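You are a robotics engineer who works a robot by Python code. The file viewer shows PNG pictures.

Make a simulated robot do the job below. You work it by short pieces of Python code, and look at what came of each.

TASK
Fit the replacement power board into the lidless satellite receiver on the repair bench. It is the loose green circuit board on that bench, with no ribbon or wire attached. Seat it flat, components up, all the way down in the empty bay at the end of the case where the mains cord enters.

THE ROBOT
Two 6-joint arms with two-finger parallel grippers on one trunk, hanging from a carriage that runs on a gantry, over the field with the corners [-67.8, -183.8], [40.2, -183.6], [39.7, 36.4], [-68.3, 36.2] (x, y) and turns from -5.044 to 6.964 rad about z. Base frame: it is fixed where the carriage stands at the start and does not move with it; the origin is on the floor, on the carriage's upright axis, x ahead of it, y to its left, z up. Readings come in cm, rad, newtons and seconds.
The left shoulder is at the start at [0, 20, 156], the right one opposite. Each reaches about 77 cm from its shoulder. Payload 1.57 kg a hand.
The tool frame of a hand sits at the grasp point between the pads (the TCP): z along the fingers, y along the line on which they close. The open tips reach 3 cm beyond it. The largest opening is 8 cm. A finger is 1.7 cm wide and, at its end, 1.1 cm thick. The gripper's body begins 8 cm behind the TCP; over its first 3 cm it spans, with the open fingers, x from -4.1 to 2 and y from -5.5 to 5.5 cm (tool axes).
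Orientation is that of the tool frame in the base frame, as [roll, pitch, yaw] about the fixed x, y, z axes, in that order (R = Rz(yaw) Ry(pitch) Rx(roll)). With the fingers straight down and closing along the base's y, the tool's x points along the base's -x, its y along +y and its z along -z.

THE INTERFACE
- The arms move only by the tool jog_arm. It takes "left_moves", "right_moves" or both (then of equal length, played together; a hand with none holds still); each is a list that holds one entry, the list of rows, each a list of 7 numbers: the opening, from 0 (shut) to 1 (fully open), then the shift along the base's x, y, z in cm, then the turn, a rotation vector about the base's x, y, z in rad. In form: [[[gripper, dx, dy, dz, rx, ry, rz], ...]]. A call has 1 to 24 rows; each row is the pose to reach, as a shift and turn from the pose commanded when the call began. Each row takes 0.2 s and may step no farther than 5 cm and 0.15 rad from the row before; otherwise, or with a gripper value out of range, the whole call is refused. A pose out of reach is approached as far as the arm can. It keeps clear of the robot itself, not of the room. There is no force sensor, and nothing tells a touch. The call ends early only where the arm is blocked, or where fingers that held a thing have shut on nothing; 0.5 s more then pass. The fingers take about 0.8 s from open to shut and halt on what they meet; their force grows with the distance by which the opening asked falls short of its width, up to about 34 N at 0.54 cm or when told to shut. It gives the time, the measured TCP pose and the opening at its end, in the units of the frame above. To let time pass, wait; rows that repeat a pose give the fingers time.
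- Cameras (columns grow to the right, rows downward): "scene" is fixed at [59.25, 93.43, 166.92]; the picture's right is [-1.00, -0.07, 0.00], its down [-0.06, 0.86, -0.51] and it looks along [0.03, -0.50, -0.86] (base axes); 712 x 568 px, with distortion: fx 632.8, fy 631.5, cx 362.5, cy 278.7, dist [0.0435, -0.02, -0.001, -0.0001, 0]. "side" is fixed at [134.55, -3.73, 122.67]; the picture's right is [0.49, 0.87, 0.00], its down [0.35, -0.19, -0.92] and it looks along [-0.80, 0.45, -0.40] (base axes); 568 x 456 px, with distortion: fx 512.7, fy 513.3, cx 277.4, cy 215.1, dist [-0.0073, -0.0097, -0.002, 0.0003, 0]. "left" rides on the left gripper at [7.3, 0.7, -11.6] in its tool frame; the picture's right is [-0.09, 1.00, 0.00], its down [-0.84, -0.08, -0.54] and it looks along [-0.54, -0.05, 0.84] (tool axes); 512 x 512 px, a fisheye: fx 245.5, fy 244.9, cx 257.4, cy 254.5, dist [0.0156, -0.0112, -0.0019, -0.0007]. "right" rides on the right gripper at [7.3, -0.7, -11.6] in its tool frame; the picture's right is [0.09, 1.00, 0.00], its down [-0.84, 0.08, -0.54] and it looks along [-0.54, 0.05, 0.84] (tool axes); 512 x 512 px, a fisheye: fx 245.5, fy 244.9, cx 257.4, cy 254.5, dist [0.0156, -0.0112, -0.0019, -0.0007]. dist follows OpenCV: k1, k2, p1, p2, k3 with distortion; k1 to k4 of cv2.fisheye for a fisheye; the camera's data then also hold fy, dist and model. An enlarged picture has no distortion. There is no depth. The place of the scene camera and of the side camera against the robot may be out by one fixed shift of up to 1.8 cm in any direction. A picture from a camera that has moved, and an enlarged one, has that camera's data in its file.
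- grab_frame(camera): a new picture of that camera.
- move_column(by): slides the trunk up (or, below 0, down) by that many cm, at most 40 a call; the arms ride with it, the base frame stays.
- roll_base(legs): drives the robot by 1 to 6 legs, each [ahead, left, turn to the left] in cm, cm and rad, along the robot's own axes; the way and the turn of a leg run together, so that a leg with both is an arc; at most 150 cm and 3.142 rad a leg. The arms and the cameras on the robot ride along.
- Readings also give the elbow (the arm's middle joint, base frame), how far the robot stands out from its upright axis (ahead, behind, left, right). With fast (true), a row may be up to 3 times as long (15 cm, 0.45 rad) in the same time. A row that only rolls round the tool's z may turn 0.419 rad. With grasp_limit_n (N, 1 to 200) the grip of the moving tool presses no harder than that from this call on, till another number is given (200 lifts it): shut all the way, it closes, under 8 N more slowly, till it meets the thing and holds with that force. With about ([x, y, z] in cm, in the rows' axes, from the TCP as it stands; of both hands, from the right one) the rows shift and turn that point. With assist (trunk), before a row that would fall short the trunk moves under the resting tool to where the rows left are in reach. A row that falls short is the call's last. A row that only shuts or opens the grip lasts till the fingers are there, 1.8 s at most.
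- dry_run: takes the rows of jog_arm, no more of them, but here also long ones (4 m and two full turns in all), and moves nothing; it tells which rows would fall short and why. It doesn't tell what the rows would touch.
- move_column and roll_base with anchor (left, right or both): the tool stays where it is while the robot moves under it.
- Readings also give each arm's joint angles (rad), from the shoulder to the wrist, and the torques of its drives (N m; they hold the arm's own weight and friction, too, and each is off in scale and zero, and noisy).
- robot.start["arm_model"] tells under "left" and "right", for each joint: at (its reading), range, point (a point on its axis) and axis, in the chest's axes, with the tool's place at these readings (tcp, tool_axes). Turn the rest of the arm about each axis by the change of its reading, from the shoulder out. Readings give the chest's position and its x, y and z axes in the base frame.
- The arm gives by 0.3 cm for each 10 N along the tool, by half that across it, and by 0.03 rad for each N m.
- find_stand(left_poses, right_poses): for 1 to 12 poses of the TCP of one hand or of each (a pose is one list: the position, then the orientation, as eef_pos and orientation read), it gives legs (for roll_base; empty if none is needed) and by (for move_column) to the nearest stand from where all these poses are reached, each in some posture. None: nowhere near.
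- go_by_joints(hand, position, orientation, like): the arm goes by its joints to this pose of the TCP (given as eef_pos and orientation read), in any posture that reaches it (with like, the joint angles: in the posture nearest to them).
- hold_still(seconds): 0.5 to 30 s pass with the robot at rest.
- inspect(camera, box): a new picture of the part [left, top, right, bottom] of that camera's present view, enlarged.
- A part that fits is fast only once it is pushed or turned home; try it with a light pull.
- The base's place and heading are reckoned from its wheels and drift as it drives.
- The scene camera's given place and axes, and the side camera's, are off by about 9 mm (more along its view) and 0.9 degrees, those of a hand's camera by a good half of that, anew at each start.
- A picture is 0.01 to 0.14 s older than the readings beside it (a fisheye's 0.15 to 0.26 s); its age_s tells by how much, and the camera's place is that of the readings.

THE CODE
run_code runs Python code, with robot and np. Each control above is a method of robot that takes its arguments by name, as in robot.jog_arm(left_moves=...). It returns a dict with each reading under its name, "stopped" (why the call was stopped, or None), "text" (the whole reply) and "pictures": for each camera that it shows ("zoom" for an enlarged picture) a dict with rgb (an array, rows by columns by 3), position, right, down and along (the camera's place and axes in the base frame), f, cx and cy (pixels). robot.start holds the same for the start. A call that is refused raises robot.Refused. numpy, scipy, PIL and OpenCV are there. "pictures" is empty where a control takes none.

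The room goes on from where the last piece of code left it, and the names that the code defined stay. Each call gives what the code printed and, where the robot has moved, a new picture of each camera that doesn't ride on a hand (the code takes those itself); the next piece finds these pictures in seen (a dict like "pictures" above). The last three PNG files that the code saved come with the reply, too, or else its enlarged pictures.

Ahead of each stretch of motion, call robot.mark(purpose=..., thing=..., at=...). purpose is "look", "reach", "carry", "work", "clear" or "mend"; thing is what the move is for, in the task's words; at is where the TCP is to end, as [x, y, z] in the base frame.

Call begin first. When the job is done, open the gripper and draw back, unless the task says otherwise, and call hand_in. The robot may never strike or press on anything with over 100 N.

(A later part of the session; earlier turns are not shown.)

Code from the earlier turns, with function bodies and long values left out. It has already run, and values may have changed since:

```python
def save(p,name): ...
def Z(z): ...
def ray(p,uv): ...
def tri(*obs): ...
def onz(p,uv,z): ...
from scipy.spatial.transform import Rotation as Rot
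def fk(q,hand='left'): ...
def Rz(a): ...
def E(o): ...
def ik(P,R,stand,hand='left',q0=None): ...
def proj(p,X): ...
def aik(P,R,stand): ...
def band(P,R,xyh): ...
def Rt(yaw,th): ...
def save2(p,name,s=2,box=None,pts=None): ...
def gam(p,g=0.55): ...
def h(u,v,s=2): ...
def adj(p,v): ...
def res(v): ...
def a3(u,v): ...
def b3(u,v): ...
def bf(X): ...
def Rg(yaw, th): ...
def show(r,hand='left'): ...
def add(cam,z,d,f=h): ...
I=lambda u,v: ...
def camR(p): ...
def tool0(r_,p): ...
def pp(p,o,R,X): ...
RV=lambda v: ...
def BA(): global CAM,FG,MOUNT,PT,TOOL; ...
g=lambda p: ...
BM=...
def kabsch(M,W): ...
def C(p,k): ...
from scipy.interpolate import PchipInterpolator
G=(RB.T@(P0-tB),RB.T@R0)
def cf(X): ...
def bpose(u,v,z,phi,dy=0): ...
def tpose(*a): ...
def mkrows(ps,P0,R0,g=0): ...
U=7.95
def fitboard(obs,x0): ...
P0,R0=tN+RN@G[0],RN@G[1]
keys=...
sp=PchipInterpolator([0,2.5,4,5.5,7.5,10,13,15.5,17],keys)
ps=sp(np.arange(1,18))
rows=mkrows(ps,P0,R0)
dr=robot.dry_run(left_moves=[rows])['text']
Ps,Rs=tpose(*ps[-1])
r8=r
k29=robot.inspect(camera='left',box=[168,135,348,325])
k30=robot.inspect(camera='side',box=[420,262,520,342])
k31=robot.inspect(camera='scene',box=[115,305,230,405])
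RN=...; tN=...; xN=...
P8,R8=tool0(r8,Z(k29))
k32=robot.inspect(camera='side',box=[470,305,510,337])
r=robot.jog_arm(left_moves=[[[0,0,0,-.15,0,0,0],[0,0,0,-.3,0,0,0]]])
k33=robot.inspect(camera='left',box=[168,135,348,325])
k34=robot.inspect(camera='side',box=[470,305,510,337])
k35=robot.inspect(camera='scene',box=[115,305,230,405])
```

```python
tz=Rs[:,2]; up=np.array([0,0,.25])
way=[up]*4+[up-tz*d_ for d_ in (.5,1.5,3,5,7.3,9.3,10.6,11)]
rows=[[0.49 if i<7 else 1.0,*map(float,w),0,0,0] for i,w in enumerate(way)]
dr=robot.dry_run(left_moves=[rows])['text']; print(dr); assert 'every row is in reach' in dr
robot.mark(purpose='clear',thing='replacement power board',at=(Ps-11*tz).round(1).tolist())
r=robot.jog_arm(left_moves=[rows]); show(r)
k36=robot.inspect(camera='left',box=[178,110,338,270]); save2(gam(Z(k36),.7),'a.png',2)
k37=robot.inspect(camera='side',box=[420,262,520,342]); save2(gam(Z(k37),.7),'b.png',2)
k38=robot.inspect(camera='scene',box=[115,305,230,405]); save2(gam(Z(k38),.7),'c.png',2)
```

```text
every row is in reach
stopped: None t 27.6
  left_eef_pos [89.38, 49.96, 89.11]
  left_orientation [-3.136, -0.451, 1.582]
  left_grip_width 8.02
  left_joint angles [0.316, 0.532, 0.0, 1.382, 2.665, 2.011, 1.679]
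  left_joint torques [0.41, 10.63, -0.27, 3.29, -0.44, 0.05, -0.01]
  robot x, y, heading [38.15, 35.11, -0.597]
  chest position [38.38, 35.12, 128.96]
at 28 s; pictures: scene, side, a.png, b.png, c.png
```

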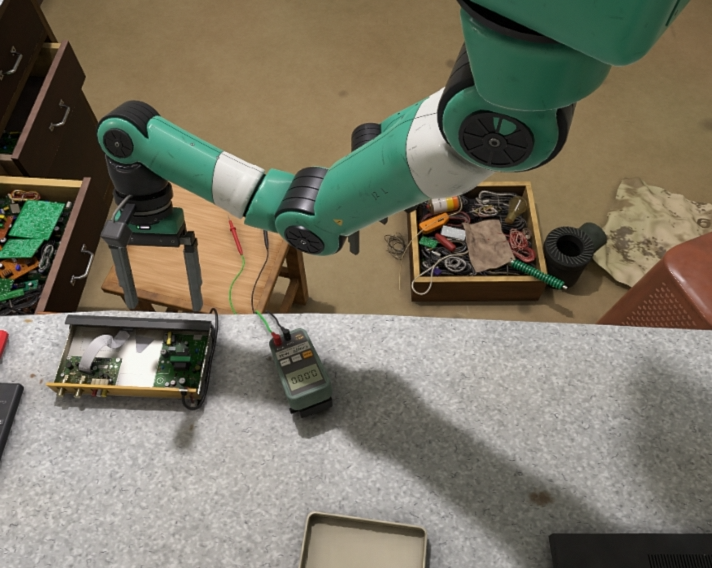

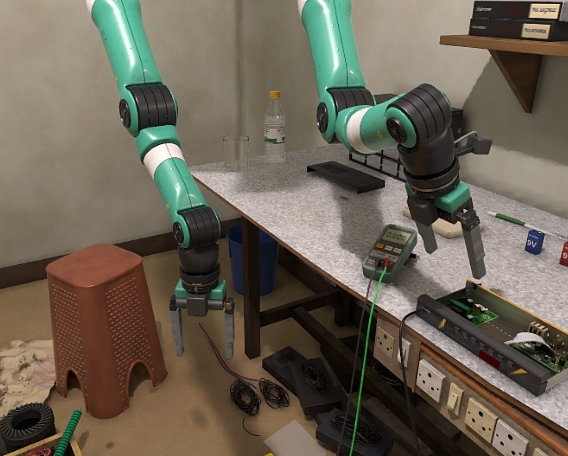

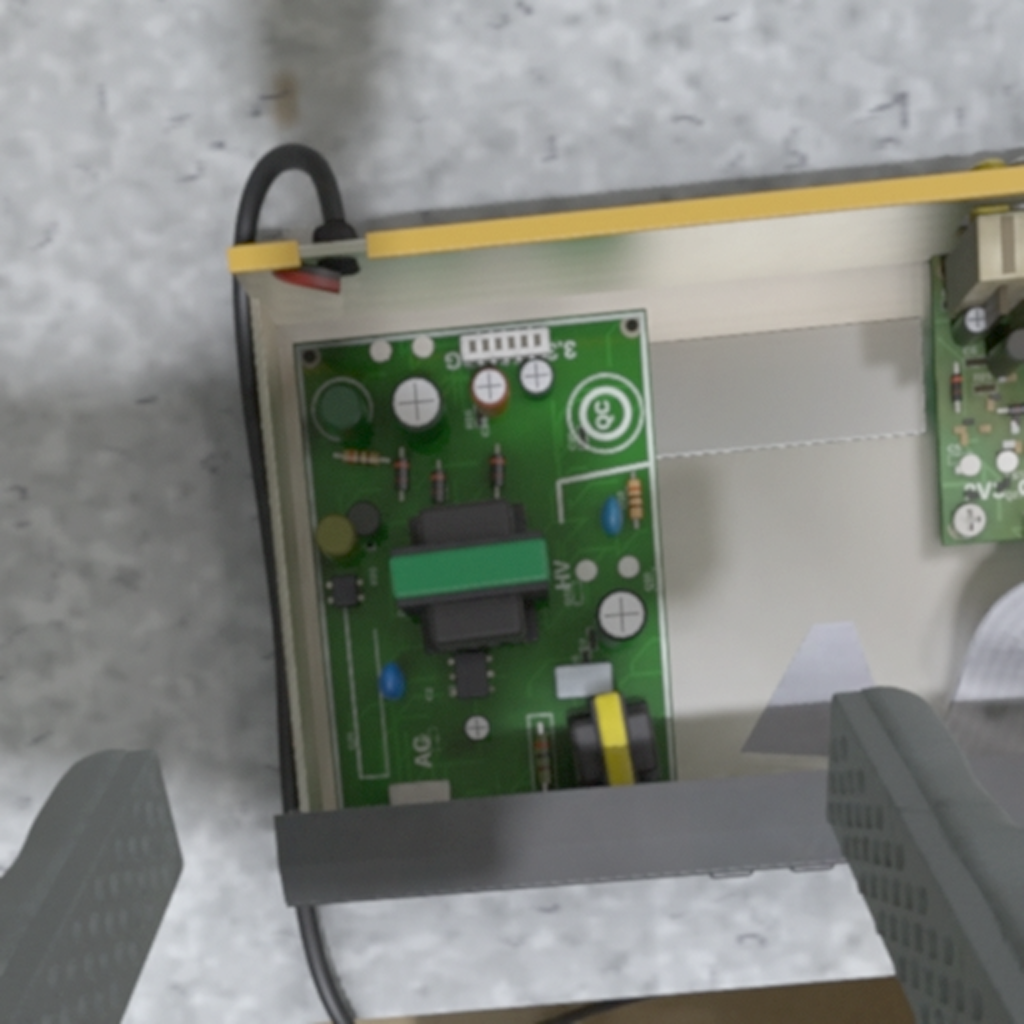

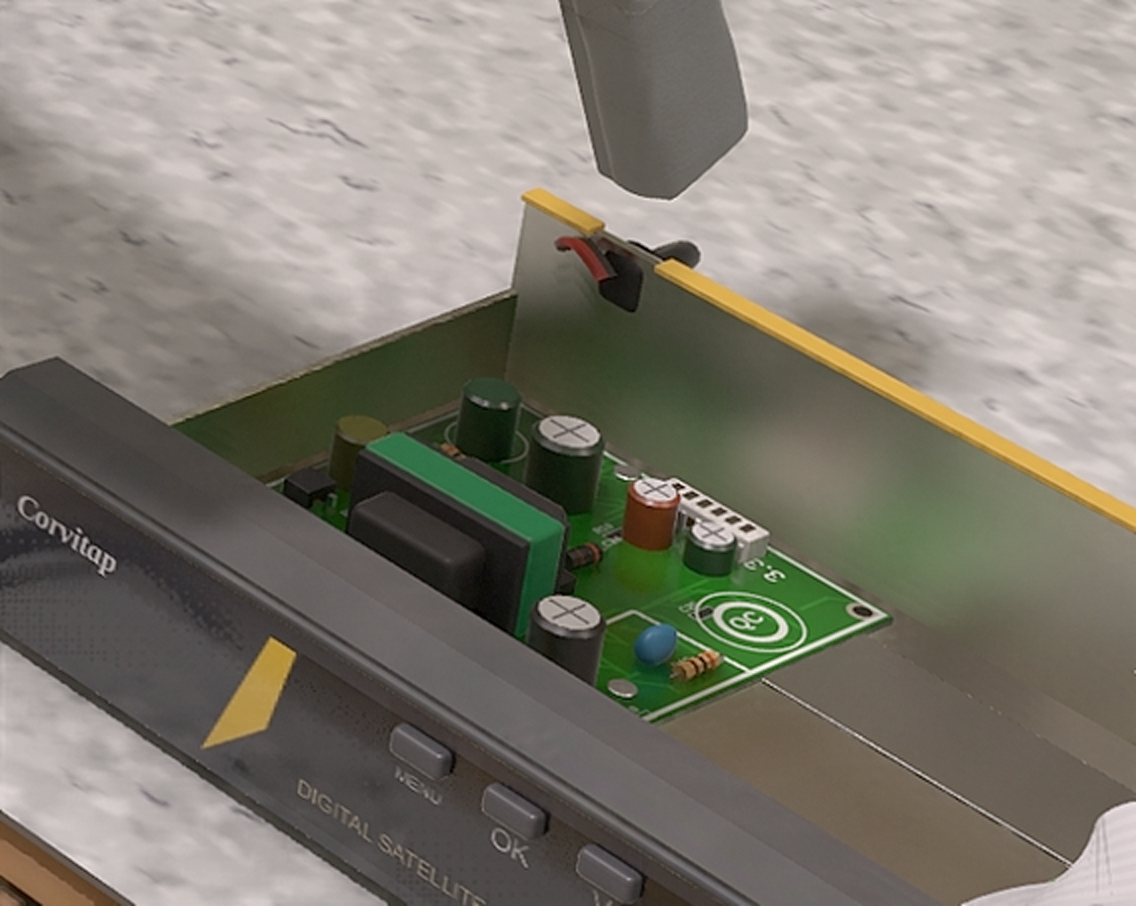

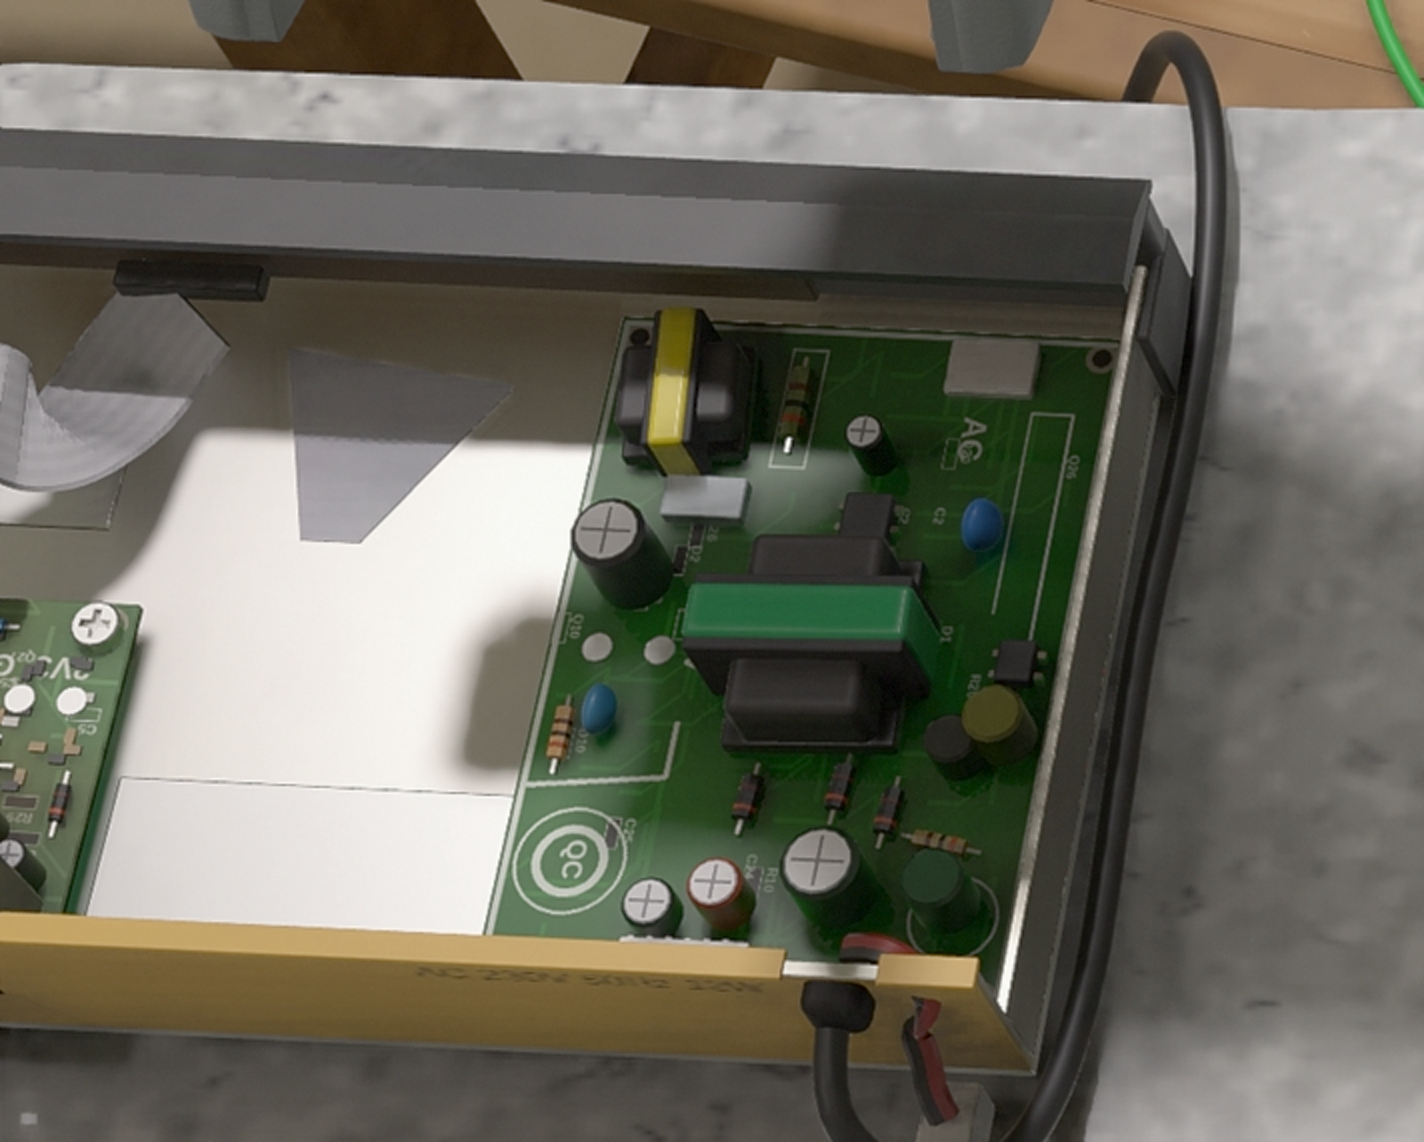

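```python
(tN,RN),xN=fitboard([('scene',k38,dict(hA=(640,336),hB=(1101,358),cap1=(606,529),cap2=(818,860),capS=(863,431),capred=(714,881))),('side',k37,dict(hD=(861,611),cap1=(567,611),cap2=(567,431),capred=(655,489)))],[U,-.57,.15,0,0,0])
for n in 'ABCD': print(n,cf(tN+RN@BM[n]))
```

```text
board u,v,z,phi,yaw,roll [ 7.648 -0.608  0.079 -0.001 -0.001 -0.002] max res 0.58
A [ 7.65 -0.61  0.08]
B [ 0.68 -0.6   0.07]
C [0.68 9.18 0.07]
D [7.66 9.17 0.08]
at 28 s; pictures: none, as the robot has not moved
```

Request:
hand_in()

```text
Handed in.
```

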